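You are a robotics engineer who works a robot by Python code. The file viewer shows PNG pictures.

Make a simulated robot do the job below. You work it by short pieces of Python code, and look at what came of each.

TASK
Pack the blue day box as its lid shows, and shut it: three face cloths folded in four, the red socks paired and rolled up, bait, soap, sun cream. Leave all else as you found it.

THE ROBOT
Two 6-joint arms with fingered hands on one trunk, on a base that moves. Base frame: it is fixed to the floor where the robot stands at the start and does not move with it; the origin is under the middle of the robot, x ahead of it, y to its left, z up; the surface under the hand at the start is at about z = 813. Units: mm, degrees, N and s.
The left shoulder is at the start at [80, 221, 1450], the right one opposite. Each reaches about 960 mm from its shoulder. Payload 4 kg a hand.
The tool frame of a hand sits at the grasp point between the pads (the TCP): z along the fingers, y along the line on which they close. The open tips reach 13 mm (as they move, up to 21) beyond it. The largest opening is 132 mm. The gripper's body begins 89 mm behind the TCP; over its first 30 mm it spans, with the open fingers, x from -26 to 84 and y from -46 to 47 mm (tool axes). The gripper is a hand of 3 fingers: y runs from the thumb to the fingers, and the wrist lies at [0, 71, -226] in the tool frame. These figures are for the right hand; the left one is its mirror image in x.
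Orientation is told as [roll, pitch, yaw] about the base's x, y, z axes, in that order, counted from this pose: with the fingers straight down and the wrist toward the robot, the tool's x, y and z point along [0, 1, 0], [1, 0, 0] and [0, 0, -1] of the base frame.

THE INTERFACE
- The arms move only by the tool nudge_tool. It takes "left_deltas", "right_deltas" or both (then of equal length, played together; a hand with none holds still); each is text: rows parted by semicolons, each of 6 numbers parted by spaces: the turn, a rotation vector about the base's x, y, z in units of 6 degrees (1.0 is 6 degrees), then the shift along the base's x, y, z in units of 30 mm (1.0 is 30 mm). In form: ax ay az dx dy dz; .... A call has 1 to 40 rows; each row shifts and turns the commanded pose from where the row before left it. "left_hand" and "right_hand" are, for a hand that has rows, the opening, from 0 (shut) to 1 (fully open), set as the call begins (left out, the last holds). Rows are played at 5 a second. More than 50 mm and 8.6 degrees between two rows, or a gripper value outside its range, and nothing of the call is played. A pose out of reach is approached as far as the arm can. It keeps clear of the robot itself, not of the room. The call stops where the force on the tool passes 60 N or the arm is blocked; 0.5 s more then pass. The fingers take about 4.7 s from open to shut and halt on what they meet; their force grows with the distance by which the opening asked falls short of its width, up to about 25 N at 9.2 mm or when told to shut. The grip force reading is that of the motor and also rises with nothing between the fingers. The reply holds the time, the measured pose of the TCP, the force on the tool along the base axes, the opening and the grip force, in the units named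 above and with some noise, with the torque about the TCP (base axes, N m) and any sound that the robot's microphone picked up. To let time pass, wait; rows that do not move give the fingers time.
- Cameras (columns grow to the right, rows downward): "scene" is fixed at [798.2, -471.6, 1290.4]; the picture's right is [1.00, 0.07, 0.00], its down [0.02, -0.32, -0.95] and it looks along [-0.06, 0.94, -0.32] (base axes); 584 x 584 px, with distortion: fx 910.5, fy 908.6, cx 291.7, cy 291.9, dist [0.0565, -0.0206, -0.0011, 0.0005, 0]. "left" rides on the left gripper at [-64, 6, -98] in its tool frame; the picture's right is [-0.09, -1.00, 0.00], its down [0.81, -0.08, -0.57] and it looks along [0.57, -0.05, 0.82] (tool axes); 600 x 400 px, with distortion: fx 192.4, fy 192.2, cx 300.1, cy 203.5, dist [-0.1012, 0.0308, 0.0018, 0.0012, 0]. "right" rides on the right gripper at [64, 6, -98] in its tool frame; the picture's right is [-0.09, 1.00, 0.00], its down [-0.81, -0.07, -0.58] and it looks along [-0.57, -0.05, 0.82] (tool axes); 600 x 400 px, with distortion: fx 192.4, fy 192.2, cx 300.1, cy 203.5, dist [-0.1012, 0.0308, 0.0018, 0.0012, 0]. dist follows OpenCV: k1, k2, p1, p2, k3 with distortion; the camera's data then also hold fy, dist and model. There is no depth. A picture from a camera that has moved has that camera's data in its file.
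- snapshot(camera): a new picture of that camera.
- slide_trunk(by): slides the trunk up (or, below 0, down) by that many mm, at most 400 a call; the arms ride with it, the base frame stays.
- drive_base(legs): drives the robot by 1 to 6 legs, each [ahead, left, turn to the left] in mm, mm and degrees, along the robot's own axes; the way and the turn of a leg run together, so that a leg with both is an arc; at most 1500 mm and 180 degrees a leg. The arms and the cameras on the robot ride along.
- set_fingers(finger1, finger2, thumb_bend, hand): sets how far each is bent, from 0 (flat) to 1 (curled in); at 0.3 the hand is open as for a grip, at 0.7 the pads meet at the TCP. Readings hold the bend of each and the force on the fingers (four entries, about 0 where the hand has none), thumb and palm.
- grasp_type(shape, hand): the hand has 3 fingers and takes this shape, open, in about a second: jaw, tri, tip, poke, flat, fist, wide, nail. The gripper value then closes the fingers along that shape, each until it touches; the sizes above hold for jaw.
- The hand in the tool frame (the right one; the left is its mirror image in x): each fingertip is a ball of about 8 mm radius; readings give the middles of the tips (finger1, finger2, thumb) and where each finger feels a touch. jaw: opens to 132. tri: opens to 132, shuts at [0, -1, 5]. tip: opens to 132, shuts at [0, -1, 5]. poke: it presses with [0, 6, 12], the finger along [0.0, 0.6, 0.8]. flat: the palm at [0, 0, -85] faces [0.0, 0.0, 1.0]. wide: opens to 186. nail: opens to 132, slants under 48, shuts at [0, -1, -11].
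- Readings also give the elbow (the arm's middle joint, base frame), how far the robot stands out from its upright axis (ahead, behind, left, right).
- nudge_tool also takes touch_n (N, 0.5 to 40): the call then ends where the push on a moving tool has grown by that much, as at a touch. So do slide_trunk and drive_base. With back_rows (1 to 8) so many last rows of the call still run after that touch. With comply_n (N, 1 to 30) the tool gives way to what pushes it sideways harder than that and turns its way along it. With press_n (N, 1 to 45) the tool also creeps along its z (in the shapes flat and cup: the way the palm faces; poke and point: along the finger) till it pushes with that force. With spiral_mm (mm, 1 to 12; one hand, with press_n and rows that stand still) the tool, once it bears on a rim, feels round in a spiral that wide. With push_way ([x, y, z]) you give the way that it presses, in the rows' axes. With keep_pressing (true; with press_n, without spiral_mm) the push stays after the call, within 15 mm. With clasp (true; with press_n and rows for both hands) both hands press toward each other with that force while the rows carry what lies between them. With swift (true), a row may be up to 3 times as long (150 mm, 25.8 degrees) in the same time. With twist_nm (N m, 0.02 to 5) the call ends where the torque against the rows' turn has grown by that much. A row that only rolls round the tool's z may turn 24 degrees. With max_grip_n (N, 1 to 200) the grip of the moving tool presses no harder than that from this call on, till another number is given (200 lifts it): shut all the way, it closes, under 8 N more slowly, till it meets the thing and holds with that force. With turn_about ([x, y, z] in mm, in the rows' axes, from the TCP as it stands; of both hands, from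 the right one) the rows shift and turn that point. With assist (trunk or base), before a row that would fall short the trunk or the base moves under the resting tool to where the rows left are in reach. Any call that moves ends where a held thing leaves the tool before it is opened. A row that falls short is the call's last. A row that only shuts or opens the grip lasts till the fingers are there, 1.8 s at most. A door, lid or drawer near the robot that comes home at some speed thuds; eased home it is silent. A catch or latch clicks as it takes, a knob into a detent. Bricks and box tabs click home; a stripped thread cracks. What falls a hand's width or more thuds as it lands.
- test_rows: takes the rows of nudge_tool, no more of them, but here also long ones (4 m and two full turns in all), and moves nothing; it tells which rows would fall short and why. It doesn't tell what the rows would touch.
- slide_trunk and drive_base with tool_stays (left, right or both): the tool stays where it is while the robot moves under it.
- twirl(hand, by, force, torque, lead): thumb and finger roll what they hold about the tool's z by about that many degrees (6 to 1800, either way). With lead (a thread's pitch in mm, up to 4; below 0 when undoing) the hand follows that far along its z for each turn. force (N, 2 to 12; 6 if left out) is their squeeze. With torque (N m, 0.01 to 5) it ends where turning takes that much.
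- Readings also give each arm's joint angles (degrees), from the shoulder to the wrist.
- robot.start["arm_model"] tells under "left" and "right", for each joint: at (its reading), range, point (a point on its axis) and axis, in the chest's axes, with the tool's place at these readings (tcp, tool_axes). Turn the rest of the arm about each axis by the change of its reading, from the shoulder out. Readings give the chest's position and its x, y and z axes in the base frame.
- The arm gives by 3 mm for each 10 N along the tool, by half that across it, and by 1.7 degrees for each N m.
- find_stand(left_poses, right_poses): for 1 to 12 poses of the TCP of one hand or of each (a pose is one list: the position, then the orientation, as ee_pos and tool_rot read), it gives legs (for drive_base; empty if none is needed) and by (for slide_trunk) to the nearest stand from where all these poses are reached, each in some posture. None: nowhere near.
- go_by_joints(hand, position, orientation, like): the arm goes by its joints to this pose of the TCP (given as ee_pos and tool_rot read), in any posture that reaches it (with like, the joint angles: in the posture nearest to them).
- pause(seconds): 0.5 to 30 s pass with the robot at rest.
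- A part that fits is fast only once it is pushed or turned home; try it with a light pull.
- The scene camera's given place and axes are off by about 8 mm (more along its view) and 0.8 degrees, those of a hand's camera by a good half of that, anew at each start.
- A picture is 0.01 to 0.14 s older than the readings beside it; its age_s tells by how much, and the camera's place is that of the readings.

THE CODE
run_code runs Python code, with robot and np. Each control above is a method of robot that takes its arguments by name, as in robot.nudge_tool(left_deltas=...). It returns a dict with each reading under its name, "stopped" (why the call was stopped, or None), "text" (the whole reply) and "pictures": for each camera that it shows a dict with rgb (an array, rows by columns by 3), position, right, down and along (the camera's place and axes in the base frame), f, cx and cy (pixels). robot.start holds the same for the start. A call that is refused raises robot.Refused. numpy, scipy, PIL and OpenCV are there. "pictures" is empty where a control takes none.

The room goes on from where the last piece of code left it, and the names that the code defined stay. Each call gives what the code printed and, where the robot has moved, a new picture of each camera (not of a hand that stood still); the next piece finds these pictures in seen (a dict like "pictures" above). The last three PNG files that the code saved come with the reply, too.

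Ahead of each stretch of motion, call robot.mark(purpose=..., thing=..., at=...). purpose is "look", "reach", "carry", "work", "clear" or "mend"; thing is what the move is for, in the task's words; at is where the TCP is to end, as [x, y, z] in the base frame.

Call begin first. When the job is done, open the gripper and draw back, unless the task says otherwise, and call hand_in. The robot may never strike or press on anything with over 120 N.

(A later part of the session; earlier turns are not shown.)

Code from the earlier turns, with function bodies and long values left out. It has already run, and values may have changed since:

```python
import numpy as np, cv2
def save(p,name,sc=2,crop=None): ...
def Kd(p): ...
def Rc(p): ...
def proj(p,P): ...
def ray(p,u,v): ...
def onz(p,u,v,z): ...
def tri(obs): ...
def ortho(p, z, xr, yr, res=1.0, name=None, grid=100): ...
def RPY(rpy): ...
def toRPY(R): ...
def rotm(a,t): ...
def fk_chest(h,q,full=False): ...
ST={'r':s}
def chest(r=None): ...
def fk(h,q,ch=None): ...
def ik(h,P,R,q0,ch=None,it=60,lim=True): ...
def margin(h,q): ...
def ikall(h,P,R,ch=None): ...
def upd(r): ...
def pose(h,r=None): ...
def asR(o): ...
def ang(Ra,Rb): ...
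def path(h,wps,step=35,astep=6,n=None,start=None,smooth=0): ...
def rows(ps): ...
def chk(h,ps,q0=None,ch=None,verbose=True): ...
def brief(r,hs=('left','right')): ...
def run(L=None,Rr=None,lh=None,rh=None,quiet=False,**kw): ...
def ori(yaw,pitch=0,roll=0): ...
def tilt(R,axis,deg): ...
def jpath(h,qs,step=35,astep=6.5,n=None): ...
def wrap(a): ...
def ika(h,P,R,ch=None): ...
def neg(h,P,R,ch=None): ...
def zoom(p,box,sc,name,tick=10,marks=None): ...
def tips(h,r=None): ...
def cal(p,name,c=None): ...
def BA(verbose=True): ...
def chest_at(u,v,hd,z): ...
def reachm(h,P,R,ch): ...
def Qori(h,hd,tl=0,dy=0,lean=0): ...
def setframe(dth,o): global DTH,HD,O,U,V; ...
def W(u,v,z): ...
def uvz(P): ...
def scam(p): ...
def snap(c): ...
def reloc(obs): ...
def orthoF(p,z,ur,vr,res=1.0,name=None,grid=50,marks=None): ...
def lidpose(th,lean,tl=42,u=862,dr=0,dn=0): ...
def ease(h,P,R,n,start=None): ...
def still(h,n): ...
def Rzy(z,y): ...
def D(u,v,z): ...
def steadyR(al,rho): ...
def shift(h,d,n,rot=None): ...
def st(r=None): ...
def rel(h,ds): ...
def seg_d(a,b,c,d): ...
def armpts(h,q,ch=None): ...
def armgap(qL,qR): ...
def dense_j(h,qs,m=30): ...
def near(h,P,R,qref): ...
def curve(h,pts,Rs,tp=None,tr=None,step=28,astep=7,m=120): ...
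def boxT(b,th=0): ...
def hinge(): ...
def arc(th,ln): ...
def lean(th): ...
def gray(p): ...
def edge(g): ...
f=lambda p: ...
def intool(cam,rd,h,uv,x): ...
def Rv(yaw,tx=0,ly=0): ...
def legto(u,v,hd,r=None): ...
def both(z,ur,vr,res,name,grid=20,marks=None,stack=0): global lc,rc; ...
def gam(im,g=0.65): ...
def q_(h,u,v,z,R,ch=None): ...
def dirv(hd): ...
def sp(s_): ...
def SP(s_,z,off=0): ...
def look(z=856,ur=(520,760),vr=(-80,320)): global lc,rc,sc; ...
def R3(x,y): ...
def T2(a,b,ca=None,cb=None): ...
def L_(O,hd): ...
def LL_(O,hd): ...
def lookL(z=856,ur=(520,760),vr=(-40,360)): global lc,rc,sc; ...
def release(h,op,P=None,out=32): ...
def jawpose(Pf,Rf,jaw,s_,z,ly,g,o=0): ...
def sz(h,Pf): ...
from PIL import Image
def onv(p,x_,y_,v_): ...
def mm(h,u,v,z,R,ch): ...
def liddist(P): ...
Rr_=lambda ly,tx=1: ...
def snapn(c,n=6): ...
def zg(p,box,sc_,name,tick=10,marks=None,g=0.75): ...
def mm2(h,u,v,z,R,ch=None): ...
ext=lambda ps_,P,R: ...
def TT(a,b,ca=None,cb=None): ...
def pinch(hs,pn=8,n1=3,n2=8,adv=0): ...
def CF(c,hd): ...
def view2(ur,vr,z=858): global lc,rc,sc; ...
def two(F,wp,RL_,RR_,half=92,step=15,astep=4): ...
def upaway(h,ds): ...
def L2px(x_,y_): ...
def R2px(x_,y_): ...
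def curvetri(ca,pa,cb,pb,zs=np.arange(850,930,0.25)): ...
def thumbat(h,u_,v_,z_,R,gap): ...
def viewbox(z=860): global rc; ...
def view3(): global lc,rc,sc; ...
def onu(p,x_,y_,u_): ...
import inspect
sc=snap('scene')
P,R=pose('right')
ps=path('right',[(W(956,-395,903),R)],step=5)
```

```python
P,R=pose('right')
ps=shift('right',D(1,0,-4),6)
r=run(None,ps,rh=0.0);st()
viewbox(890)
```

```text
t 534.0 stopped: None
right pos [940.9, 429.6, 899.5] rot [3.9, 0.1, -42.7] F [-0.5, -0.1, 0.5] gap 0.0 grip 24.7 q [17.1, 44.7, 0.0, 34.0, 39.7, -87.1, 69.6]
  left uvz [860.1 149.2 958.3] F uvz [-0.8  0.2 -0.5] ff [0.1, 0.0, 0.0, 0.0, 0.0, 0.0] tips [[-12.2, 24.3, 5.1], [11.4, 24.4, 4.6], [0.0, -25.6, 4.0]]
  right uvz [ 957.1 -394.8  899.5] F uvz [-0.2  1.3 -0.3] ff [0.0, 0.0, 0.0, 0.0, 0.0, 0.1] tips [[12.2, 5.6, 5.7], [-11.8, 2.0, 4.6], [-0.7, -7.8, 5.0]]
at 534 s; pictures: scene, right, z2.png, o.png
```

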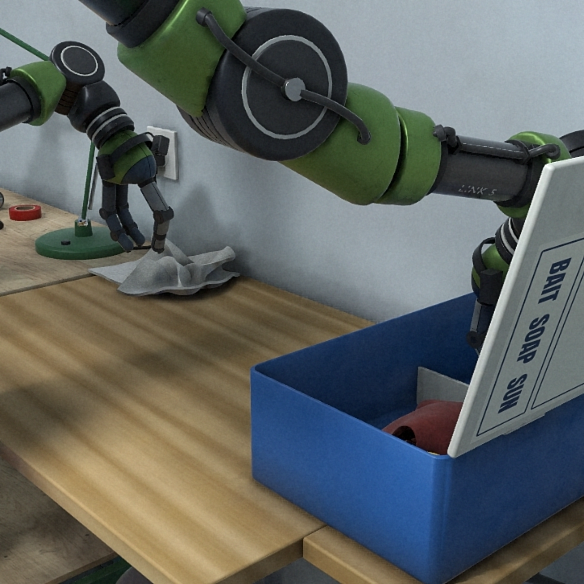

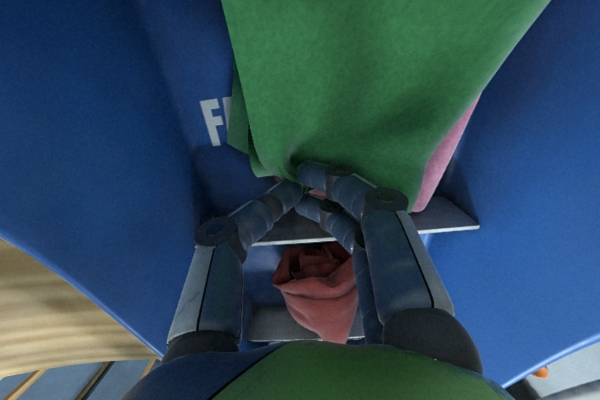

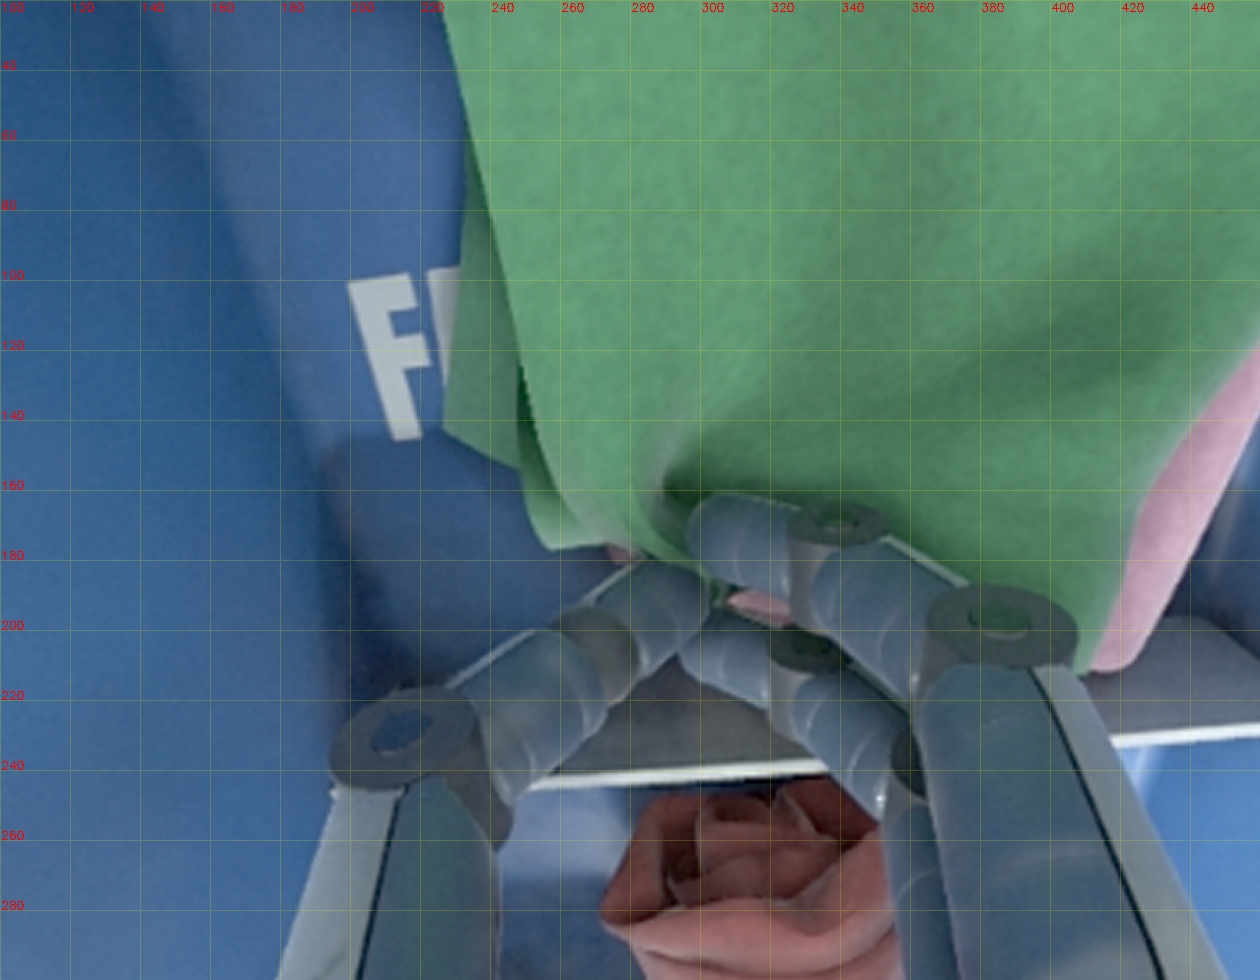

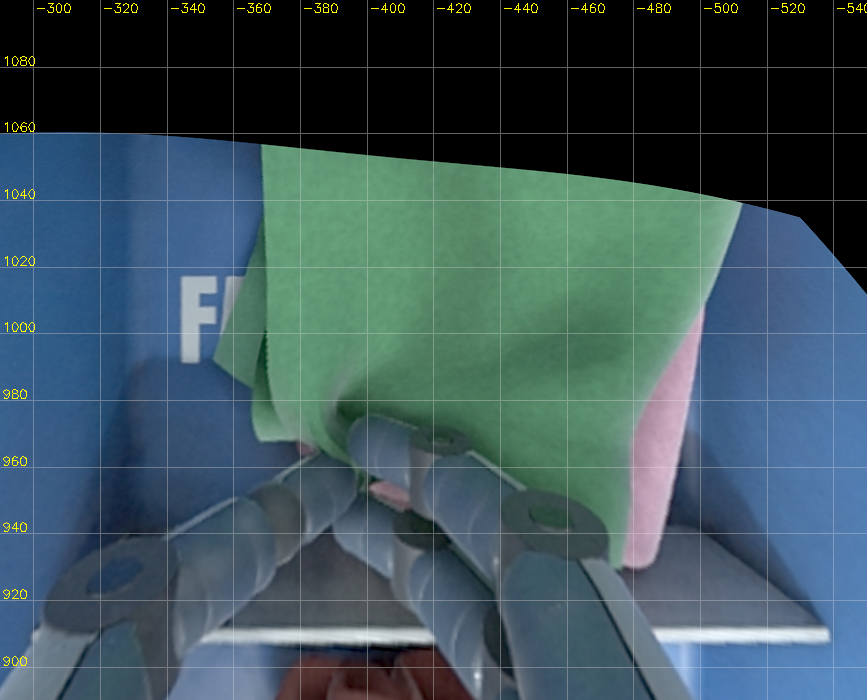

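```python
P,R=pose('right')
ps=curve('right',[W(959,-399,920),W(963,-407,945)],[R],step=8)
r=run(None,ps);st()
viewbox(890)
```

```text
t 535.8 stopped: None
right pos [953.8, 425.6, 944.3] rot [3.9, 0.1, -42.8] F [0.2, 0.5, -0.7] gap 0.0 grip 25.2 q [18.1, 44.0, 0.0, 43.1, 39.7, -94.2, 74.2]
  left uvz [860.2 149.1 958.2] F uvz [-0.8  0.2 -0.3] ff [0.0, 0.1, 0.0, 0.1, 0.0, 0.1] tips [[-12.2, 24.3, 5.1], [11.4, 24.4, 4.6], [0.0, -25.6, 4.0]]
  right uvz [ 962.9 -407.   944.3] F uvz [ 0.7  1.2 -1.5] ff [0.1, 0.0, 0.1, 0.1, 0.0, 0.0] tips [[12.2, 5.6, 5.7], [-11.8, 2.0, 4.6], [-0.1, -7.3, 4.3]]
at 536 s; pictures: scene, right, z2.png, o.png
```

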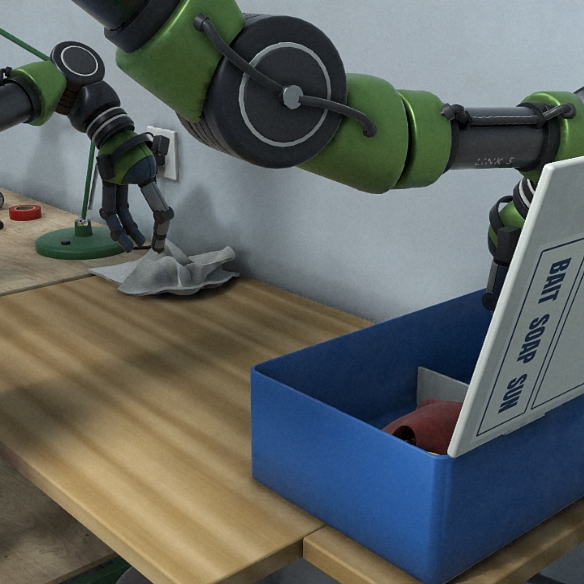

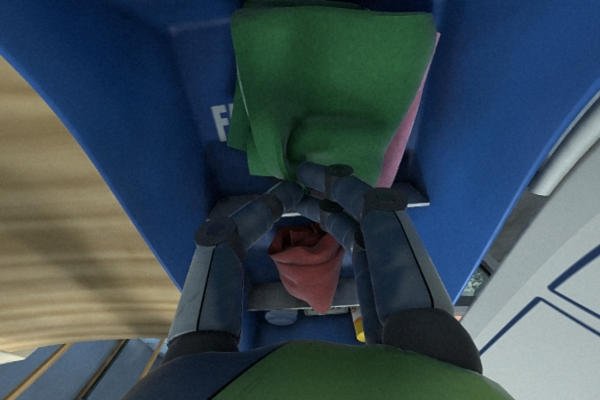

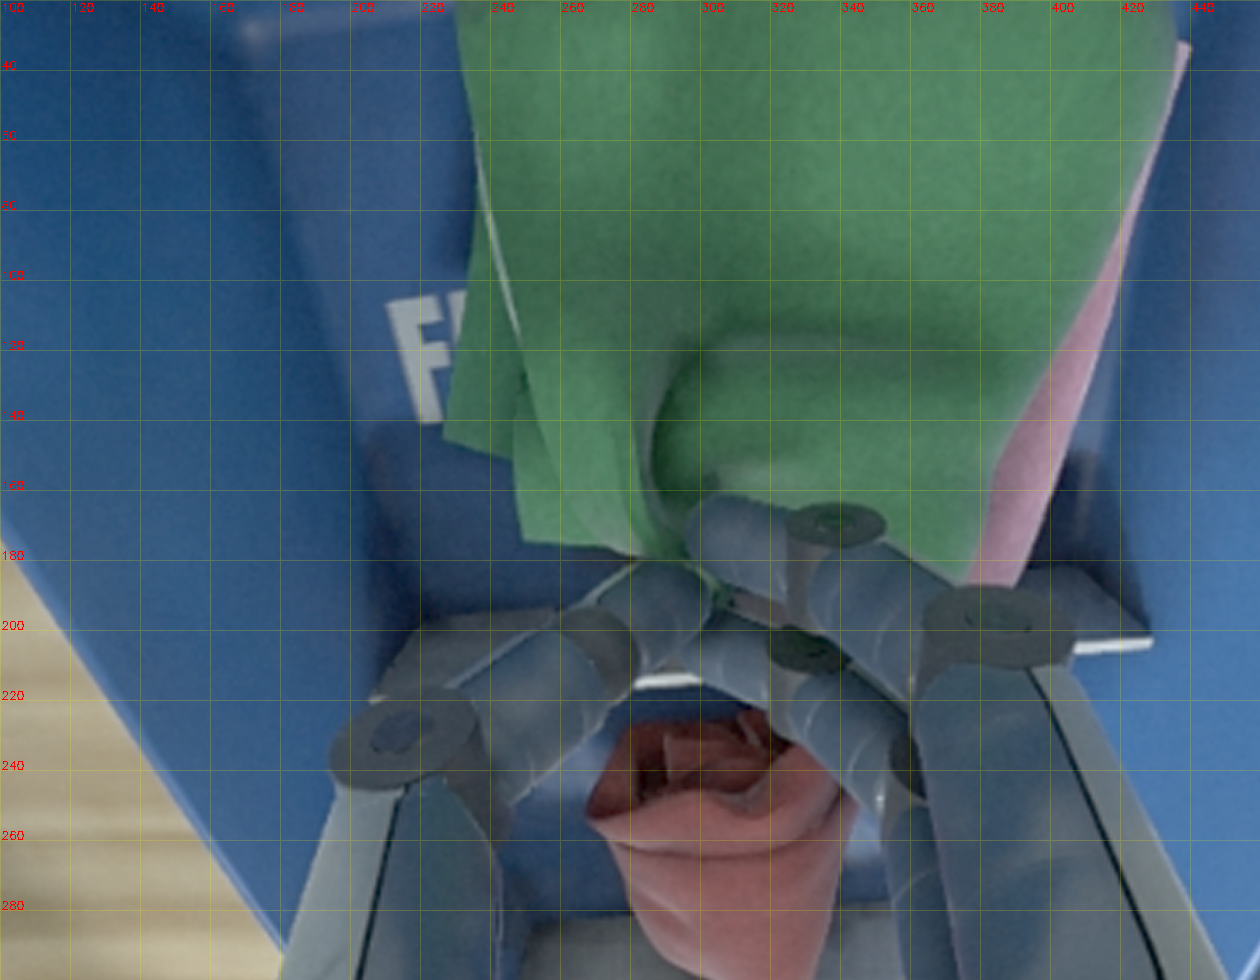

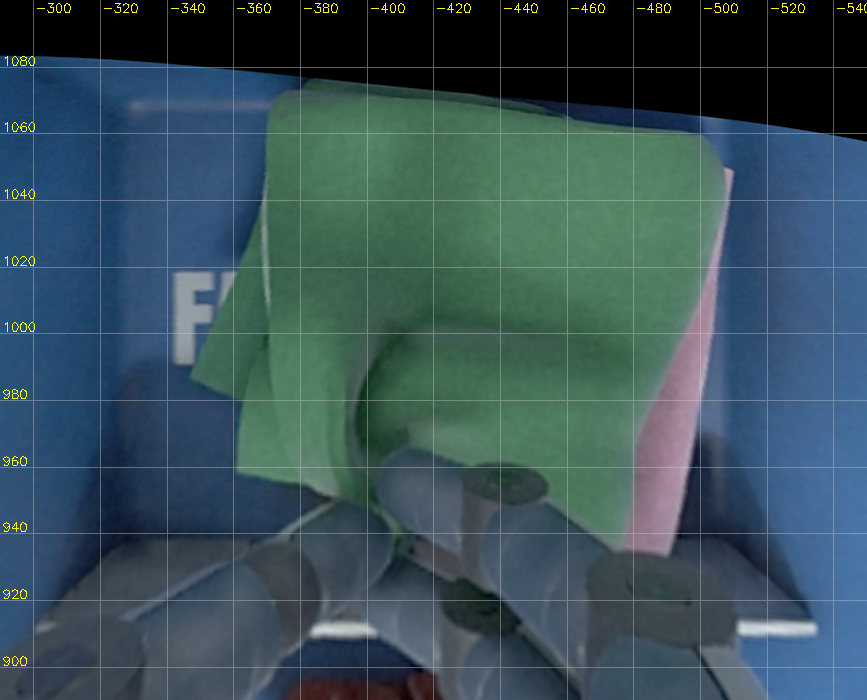

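```python
P,R=pose('right')
R2=Rv(-98,4,0)
ps=curve('right',[W(974,-392,940),W(982,-380,928),W(984,-377,913)],[R2],step=7)
chk('right',ps)
r=run(None,ps);st()
viewbox(890)
```

```text
right n 8 err 0.0 margin 22.0 maxdj 2.8 end q [ 14.7  50.3   0.   25.2  41.1 -78.1  75.4]
t 538.8 stopped: None
right pos [945.9, 461.0, 912.9] rot [3.8, 0.0, -50.4] F [0.4, 0.0, 0.4] gap 0.0 grip 24.9 q [15.0, 48.0, 0.0, 30.1, 40.9, -80.4, 76.7]
  left uvz [860.1 149.1 958.3] F uvz [-0.7 -0.1 -0.2] ff [0.0, 0.0, 0.1, 0.0, 0.1, 0.0] tips [[-12.2, 24.3, 5.1], [11.4, 24.4, 4.6], [0.0, -25.6, 4.0]]
  right uvz [ 983.5 -377.1  912.9] F uvz [ 0.5  0.7 -0.4] ff [0.0, 0.1, 0.1, 0.0, 0.0, 0.1] tips [[12.2, 5.6, 5.7], [-11.8, 2.0, 4.6], [-0.1, -7.3, 4.3]]
at 539 s; pictures: scene, right, z2.png, o.png
```

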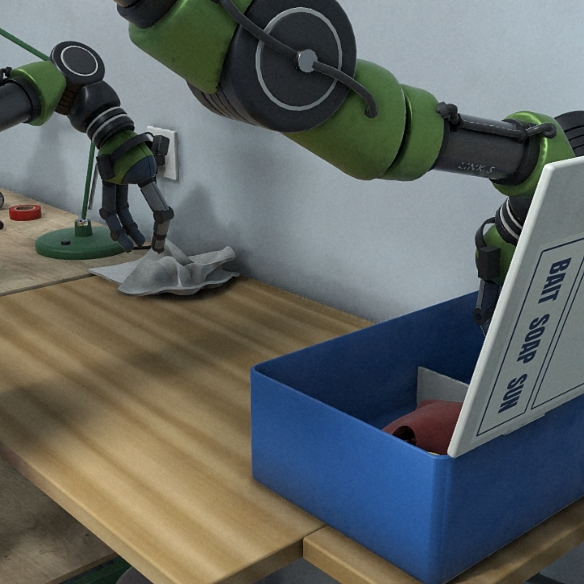

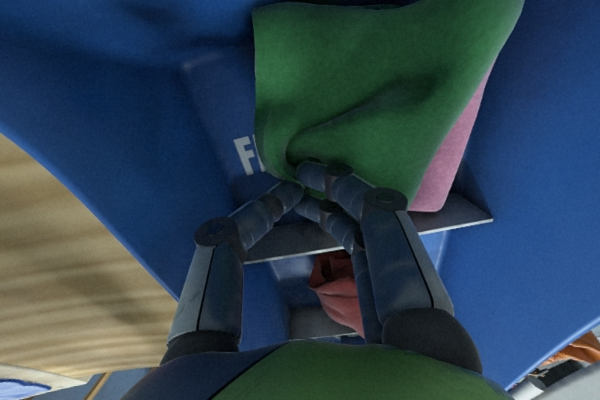

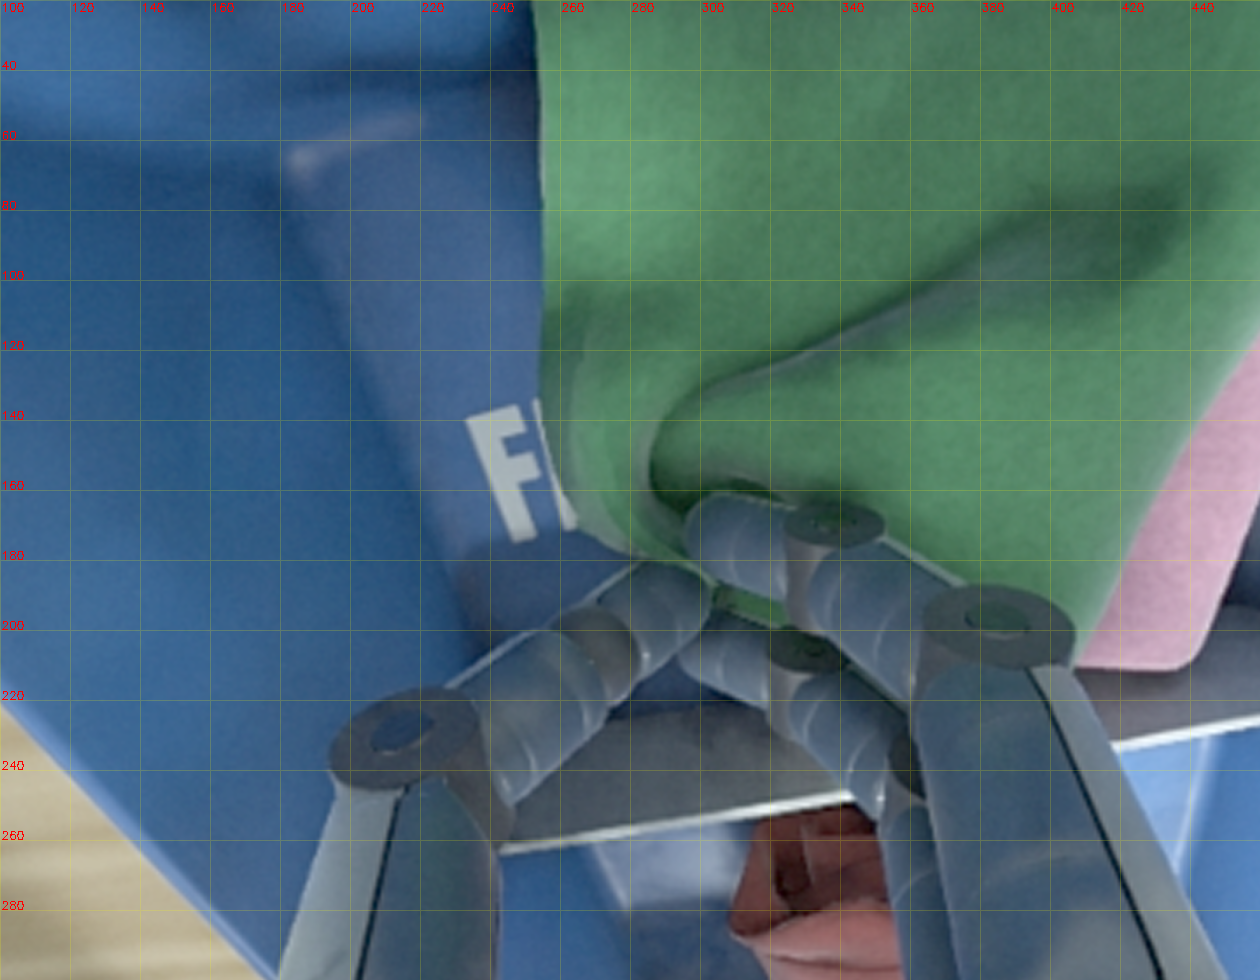

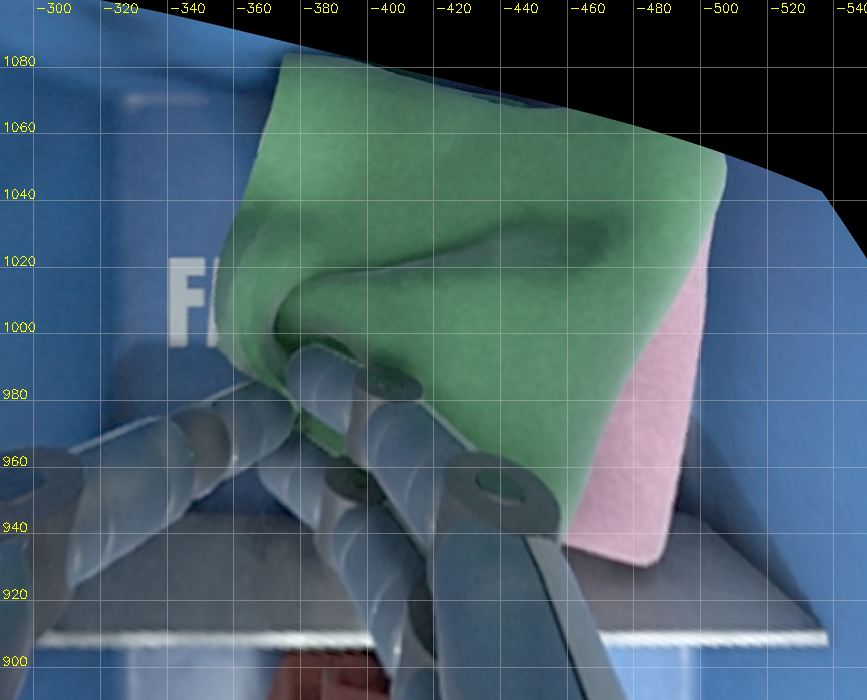

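```python
robot.mark(purpose='clear',thing='green face cloth',at=W(975,-385,975).round().tolist())
ps=upaway('right',[(0,0,0),(0,0,0),(0,-1,2),(0,-2,7),(-1,-4,16),(-3,-6,30),(-6,-8,46),(-9,-9,60)])
r=run(None,ps,rh=0.2);st()
viewbox(892)
```

```text
t 542.3 stopped: None
right pos [945.8, 448.4, 973.6] rot [3.8, 0.1, -50.5] F [-0.2, 0.5, -0.5] gap 25.5 grip 0.0 q [15.9, 42.2, 0.0, 51.3, 40.3, -92.8, 86.0]
  left uvz [860.2 149.1 958.2] F uvz [-0.7 -0.1 -0.3] ff [0.0, 0.1, 0.0, 0.0, 0.0, 0.0] tips [[-12.2, 24.3, 5.1], [11.4, 24.4, 4.6], [0.0, -25.6, 4.0]]
  right uvz [ 974.2 -385.6  973.6] F uvz [ 0.4  1.5 -1.3] ff [0.0, 0.0, 0.0, 0.0, 0.0, 0.0] tips [[11.9, 21.3, 5.0], [-13.0, 21.0, 4.7], [-0.6, -21.6, 4.5]]
at 542 s; pictures: scene, right, z2.png, o.png
```

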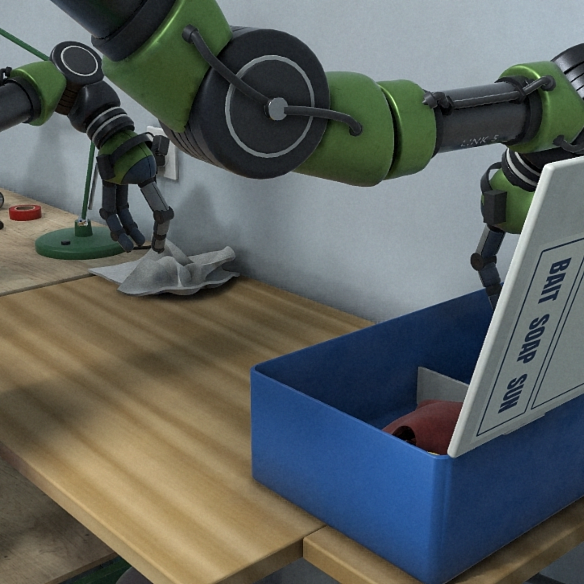

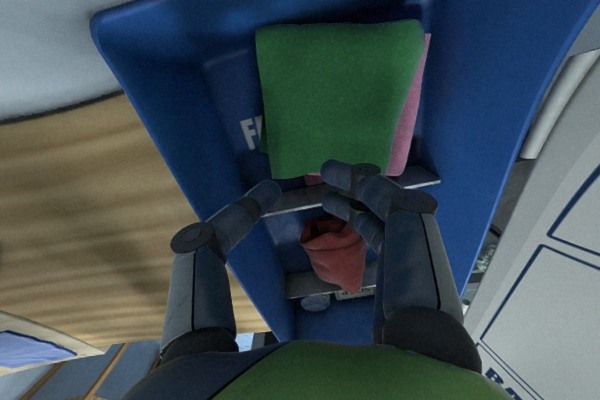

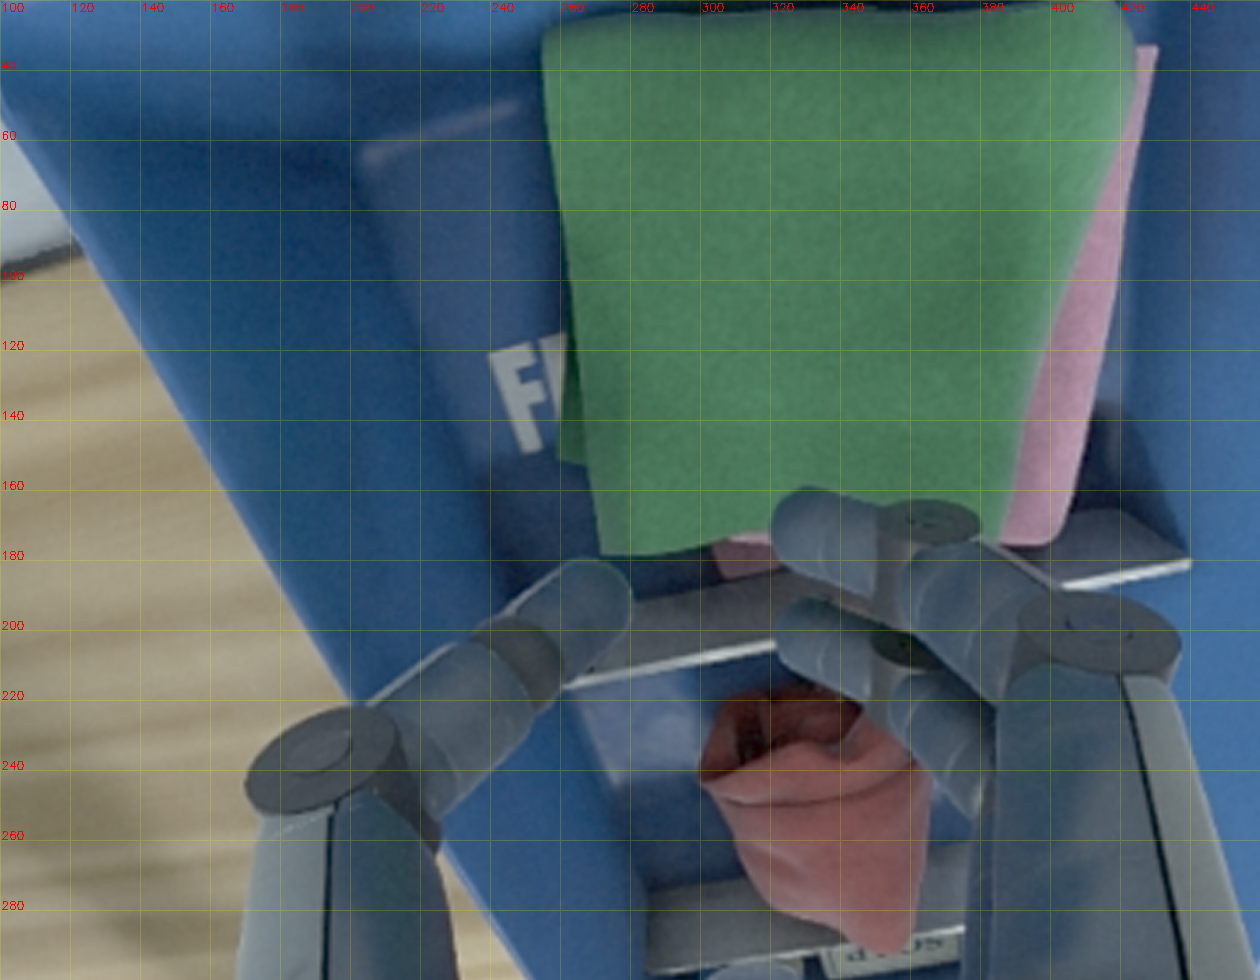

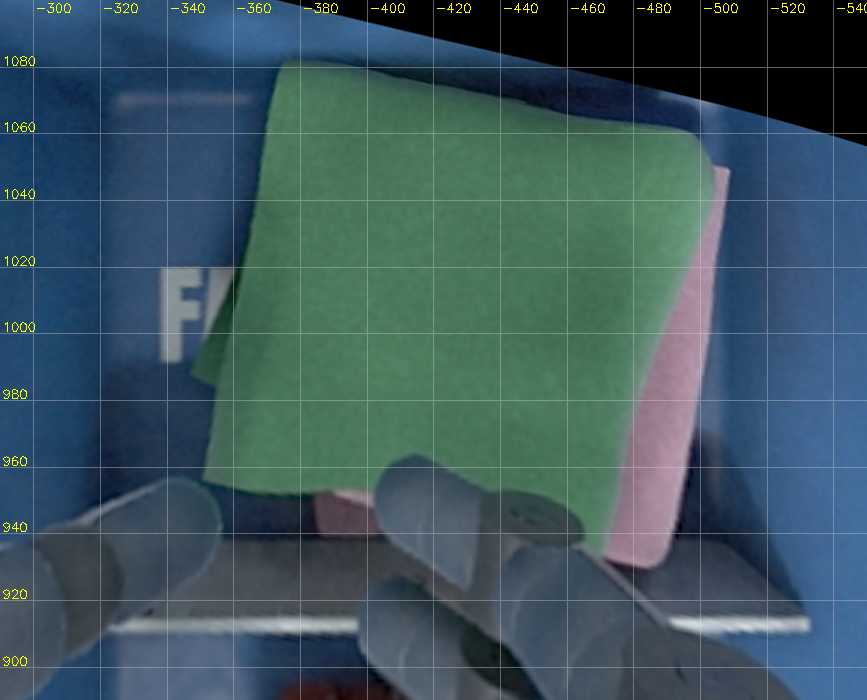

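```python
lc=snapn('left',6);sc=snapn('scene',6)
zg(lc,(0,0,600,400),2.2,'z1.png',tick=20,g=0.8)
a=orthoF(lc,852,(820,1100),(120,440),0.33,None,20);Image.fromarray(a).save('o.png')
zg(sc,(75,220,255,310),7,'z3.png',tick=10,g=0.9)
print(ST['r']['robot x, y, heading'],uvz(np.r_[ST['r']['robot x, y, heading'][:2],0]))
```

```text
[241.9, 106.6, 50.4] [ 245.3 -101.     0. ]
at 542 s; pictures: z1.png, o.png, z3.png
```

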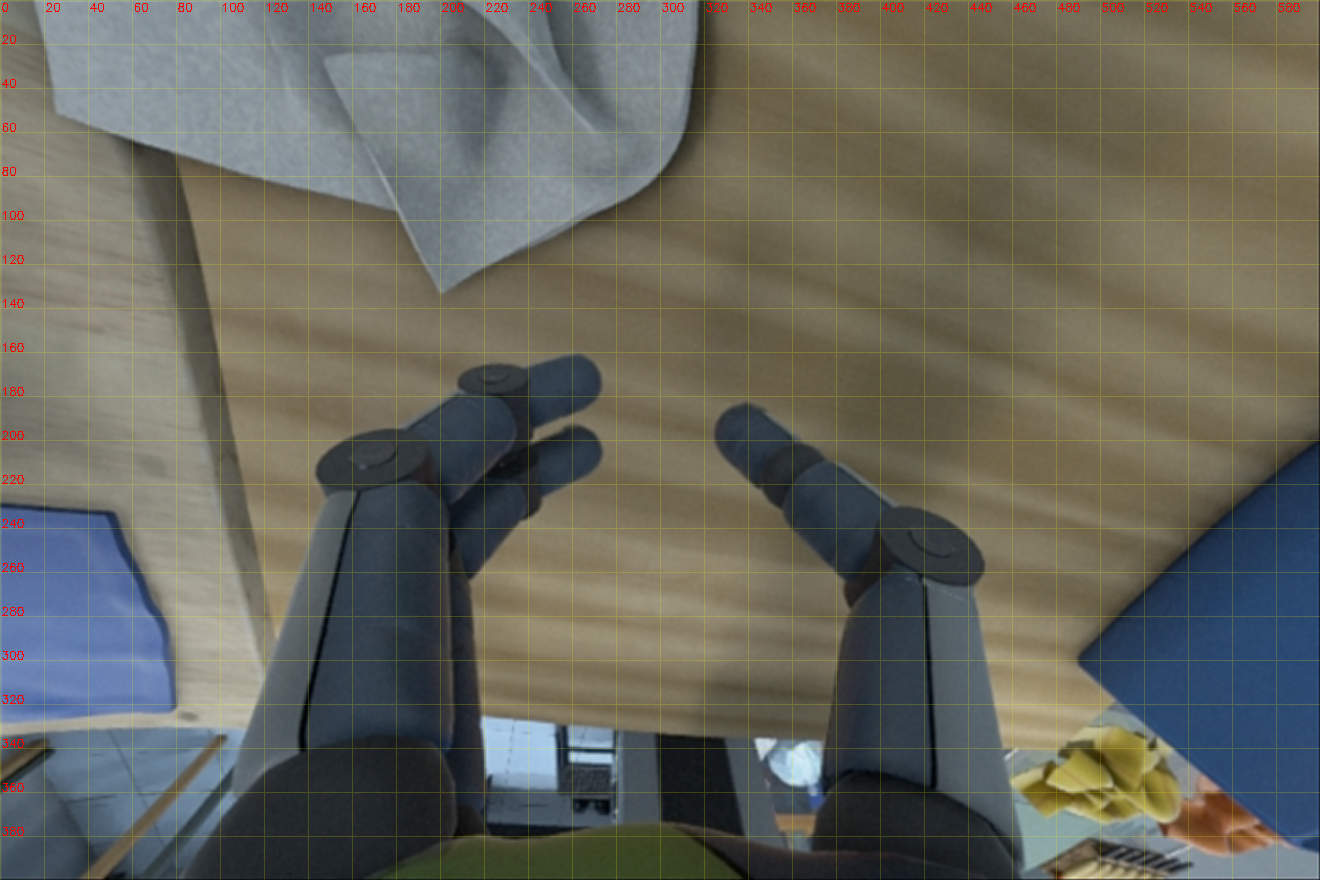

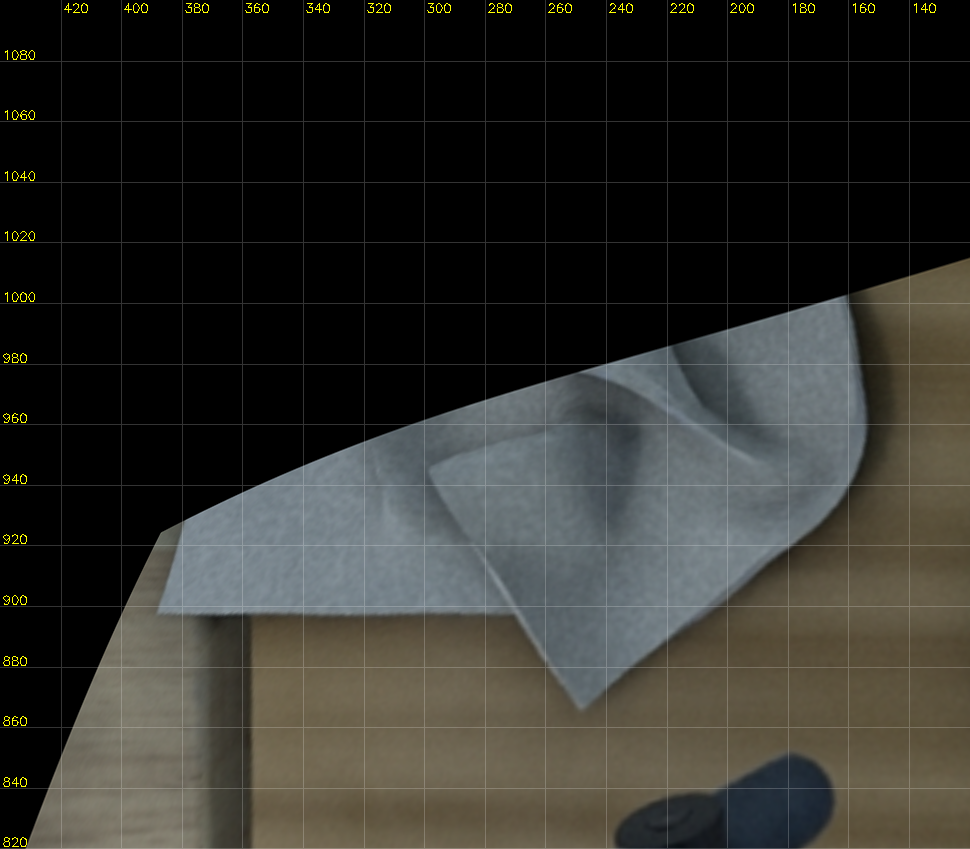

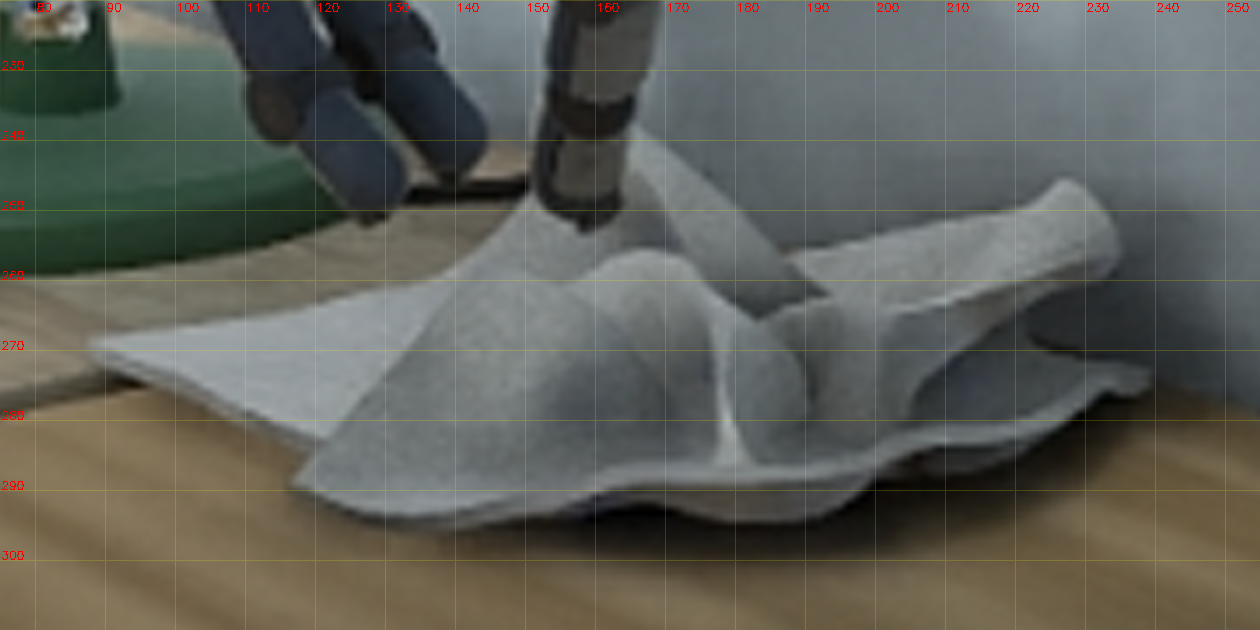

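```python
print('B',T2((117,289),(200.5,133),sc,lc),'peak',T2((143,260),(147,27),sc,lc),'A',T2((88,269),(25,51),sc,lc))
for a in [(894,240,869,Rv(90,-6,0)),(870,120,869,Rv(110,-6,0)),(845,-15,869,Rv(130,-6,0)),(850,204,869,Rv(100,-3,0))]:
    print(q_('left',*a))
for a in [(840,21,869,Rv(-95,3,0)),(840,21,869,Rv(-110,3,0)),(850,-210,1000,Rv(-97,12,0))]:
    print(q_('right',*a))
pl=curve('left',[W(880,205,940),W(893,238,900)],[Rv(90,-6,0)],step=12,astep=3)
pr=curve('right',[W(962,-372,1005),W(925,-315,1022),W(865,-225,1005)],[Rv(-97,12,0)],step=20,astep=3)
n_=max(len(pl),len(pr))-1
pl=path('left',pl[1:],n=n_);pr=path('right',pr[1:],n=n_)
ql=chk('left',pl);qr=chk('right',pr)
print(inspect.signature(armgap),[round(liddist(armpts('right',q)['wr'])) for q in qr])
```

```text
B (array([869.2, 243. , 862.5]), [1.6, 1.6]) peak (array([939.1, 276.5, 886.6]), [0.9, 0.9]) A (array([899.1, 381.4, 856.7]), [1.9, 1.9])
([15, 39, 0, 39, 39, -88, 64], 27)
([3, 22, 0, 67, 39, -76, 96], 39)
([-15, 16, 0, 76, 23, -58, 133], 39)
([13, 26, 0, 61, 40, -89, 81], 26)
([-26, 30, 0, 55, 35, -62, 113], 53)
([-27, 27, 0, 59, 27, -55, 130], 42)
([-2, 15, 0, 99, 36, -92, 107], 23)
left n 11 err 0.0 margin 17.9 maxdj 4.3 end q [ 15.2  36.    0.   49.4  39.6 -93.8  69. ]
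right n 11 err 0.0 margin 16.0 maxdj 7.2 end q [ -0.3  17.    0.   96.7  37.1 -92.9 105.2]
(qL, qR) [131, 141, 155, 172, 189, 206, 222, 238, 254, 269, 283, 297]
at 542 s; pictures: none, as the robot has not moved
```

```python
robot.mark(purpose='reach',thing='white face cloth',at=W(895,238,869).round().tolist())
print([round(armgap(a,b)) for a,b in zip(ql,qr)])
r=run(pl,pr,lh=0.07,rh=0.24);st()
lc=snapn('left',4);sc=snapn('scene',4)
zg(lc,(100,0,460,280),3.5,'z1.png',tick=20,g=0.8)
a=orthoF(lc,856,(830,1010),(140,400),0.28,None,20);Image.fromarray(a).save('o.png')
zg(sc,(75,220,255,310),7,'z3.png',tick=10,g=0.9)
```

```text
[547, 550, 549, 541, 533, 524, 515, 505, 495, 484, 474, 463]
t 545.9 stopped: None
left pos [432.5, 812.7, 899.7] rot [-6.2, 0.2, 137.5] F [-0.2, 0.9, 1.7] gap 9.0 grip 0.0 q [15.3, 34.7, 0.0, 51.9, 39.9, -94.5, 69.8]
right pos [754.1, 477.2, 1004.2] rot [12.3, -0.1, -50.2] F [0.0, 0.2, -0.1] gap 31.0 grip 0.1 q [-0.1, 16.2, 0.0, 98.0, 36.9, -92.8, 105.4]
  left uvz [893.1 238.6 899.7] F uvz [-0.7  0.3 -0.3] ff [0.1, 0.0, 0.0, 0.1, 0.0, 0.0] tips [[-11.1, 11.9, 5.3], [11.3, 11.8, 5.0], [-0.2, -14.6, 4.6]]
  right uvz [ 865.2 -225.3 1004.2] F uvz [ 0.3  1.1 -0.9] ff [0.1, 0.0, 0.0, 0.0, 0.1, 0.0] tips [[12.3, 24.7, 5.8], [-12.2, 24.1, 4.7], [-0.8, -24.1, 4.2]]
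at 546 s; pictures: scene, right, left, z1.png, o.png, z3.png
```

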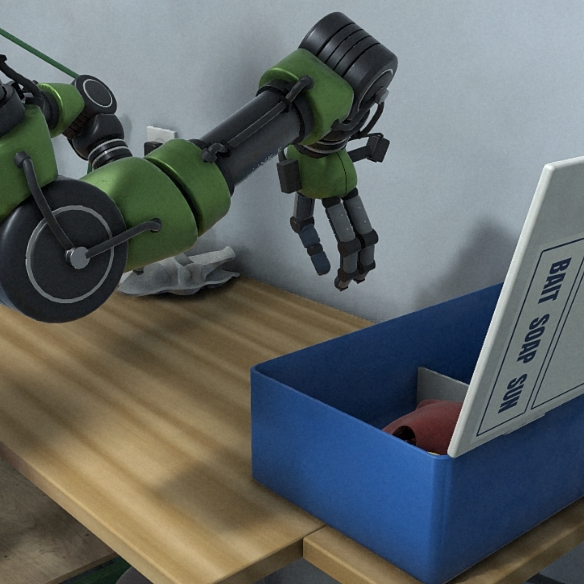

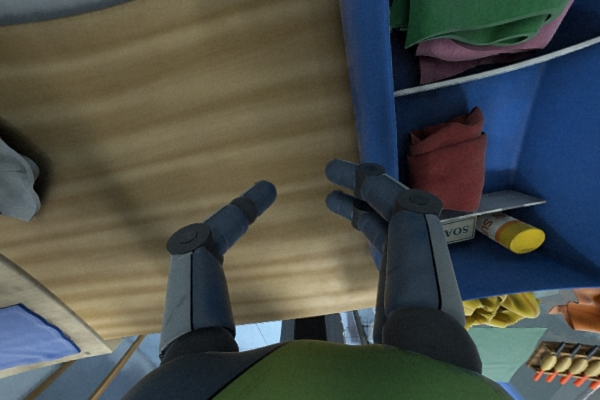

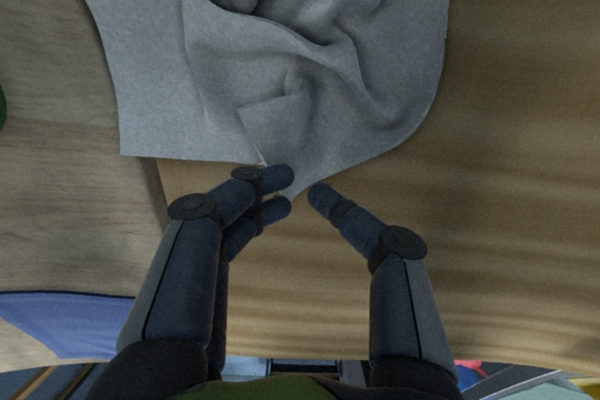

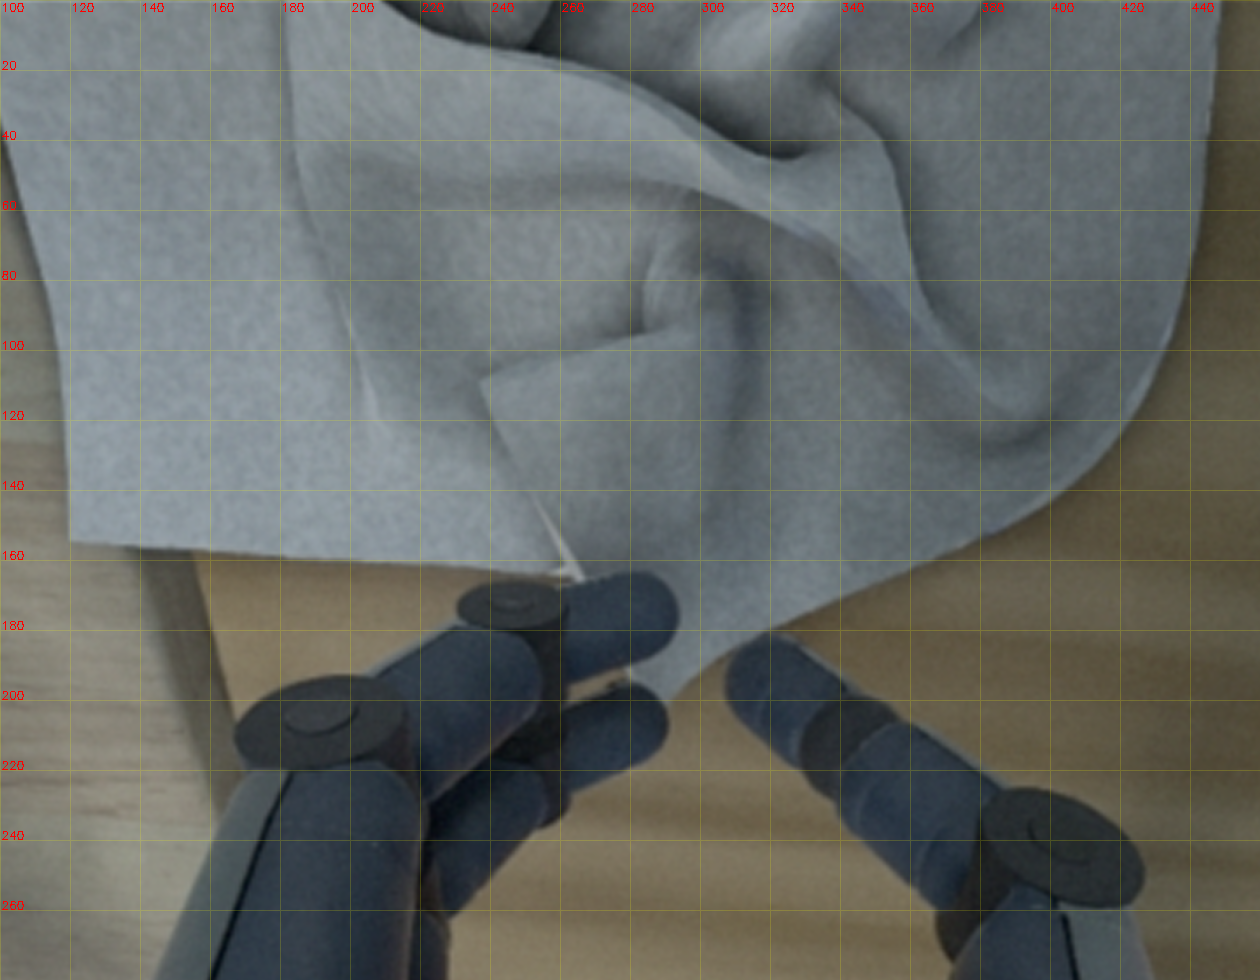

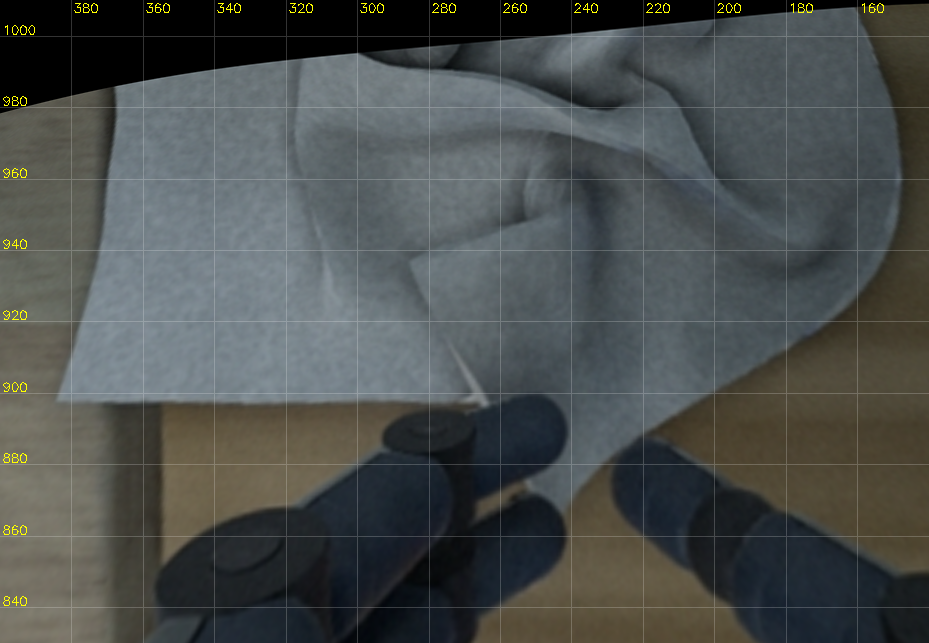

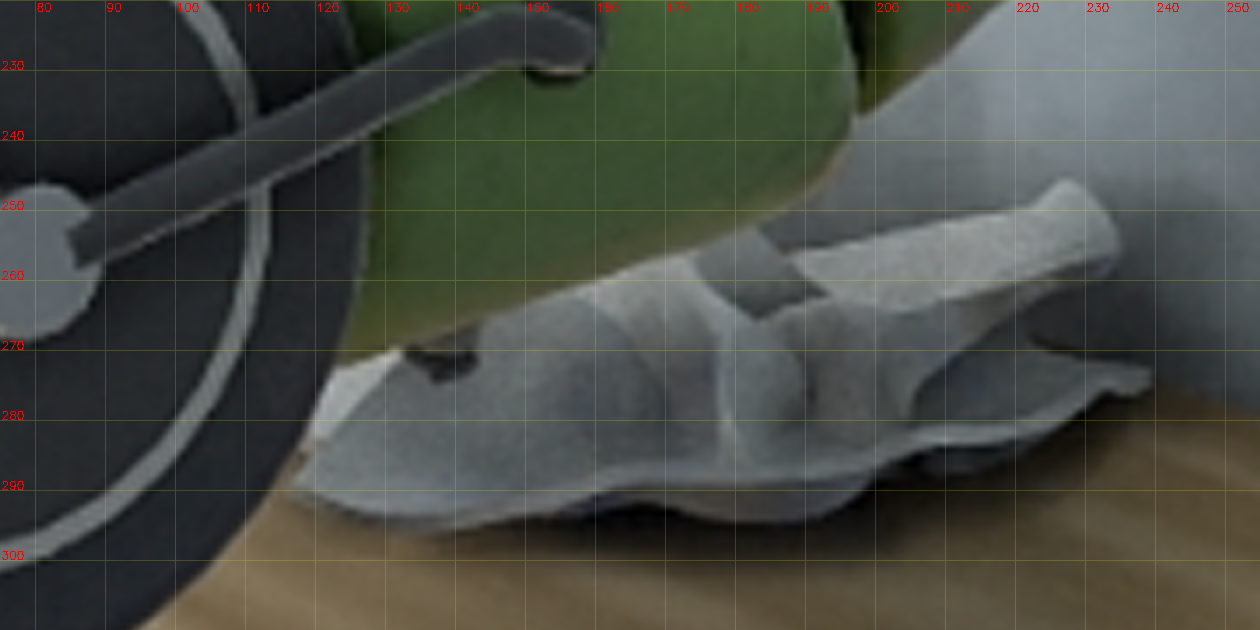

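```python
P,R=pose('left')
pl=curve('left',[W(895,237,880),W(895,237,868)],[Rv(90,-4,0)],step=8)
r=run(pl,None,quiet=True)
r=run(still('left',3),None,press_n=6);st()
robot.mark(purpose='work',thing='white face cloth',at=W(845,100,865).round().tolist())
z0=uvz(pose('left')[0])[2]
pl=curve('left',[W(880,205,z0),W(862,160,z0),W(848,105,z0)],[Rv(115,-4,0)],step=14,astep=3)
chk('left',pl)
r=run(pl,None,press_n=6);st()
lc=snapn('left',3);rc=snapn('right',3);sc=snap('scene')
a=orthoF(lc,854,(760,1040),(0,400),0.4,None,20);Image.fromarray(a).save('o.png')
```

```text
t 548.1 stopped: None
left pos [435.3, 813.2, 867.8] rot [-3.9, -0.1, 137.1] F [0.0, 1.0, 5.5] gap 10.2 grip 0.0 q [14.7, 39.8, 0.0, 37.7, 38.8, -88.7, 65.4]
  left uvz [895.3 236.9 867.8] F uvz [-0.5  0.2  3.5] ff [0.0, 0.0, 0.0, 0.0, 0.0, 0.1] tips [[-11.1, 11.9, 5.3], [11.3, 11.8, 5.0], [-0.5, -14.0, 2.7]]
  right uvz [ 864.9 -225.6 1004.2] F uvz [ 0.2  0.9 -0.9] ff [0.0, 0.1, 0.0, 0.0, 0.0, 0.0] tips [[12.3, 24.7, 5.8], [-12.2, 24.1, 4.7], [-0.8, -24.1, 4.2]]
left n 11 err 0.0 margin 27.2 maxdj 7.3 end q [  1.3  18.1   0.   72.6  37.3 -74.7 104. ]
t 551.0 stopped: None
left pos [499.9, 689.2, 867.3] rot [-4.0, -0.2, 161.8] F [-1.3, 3.3, 7.9] gap 9.0 grip 0.0 q [1.2, 17.6, 0.0, 73.7, 37.1, -75.2, 103.9]
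  left uvz [848.2 105.2 867.3] F uvz [0.3 2.7 5.9] ff [0.0, 0.1, 0.0, 0.0, 0.0, 0.0] tips [[-11.1, 11.9, 5.3], [11.9, 12.6, 4.1], [0.2, -14.1, 4.3]]
  right uvz [ 864.9 -225.7 1004.3] F uvz [ 0.4  0.8 -1. ] ff [0.0, 0.1, 0.0, 0.0, 0.0, 0.0] tips [[12.3, 24.7, 5.8], [-12.2, 24.1, 4.7], [-0.8, -24.1, 4.2]]
at 551 s; pictures: scene, left, o.png
```

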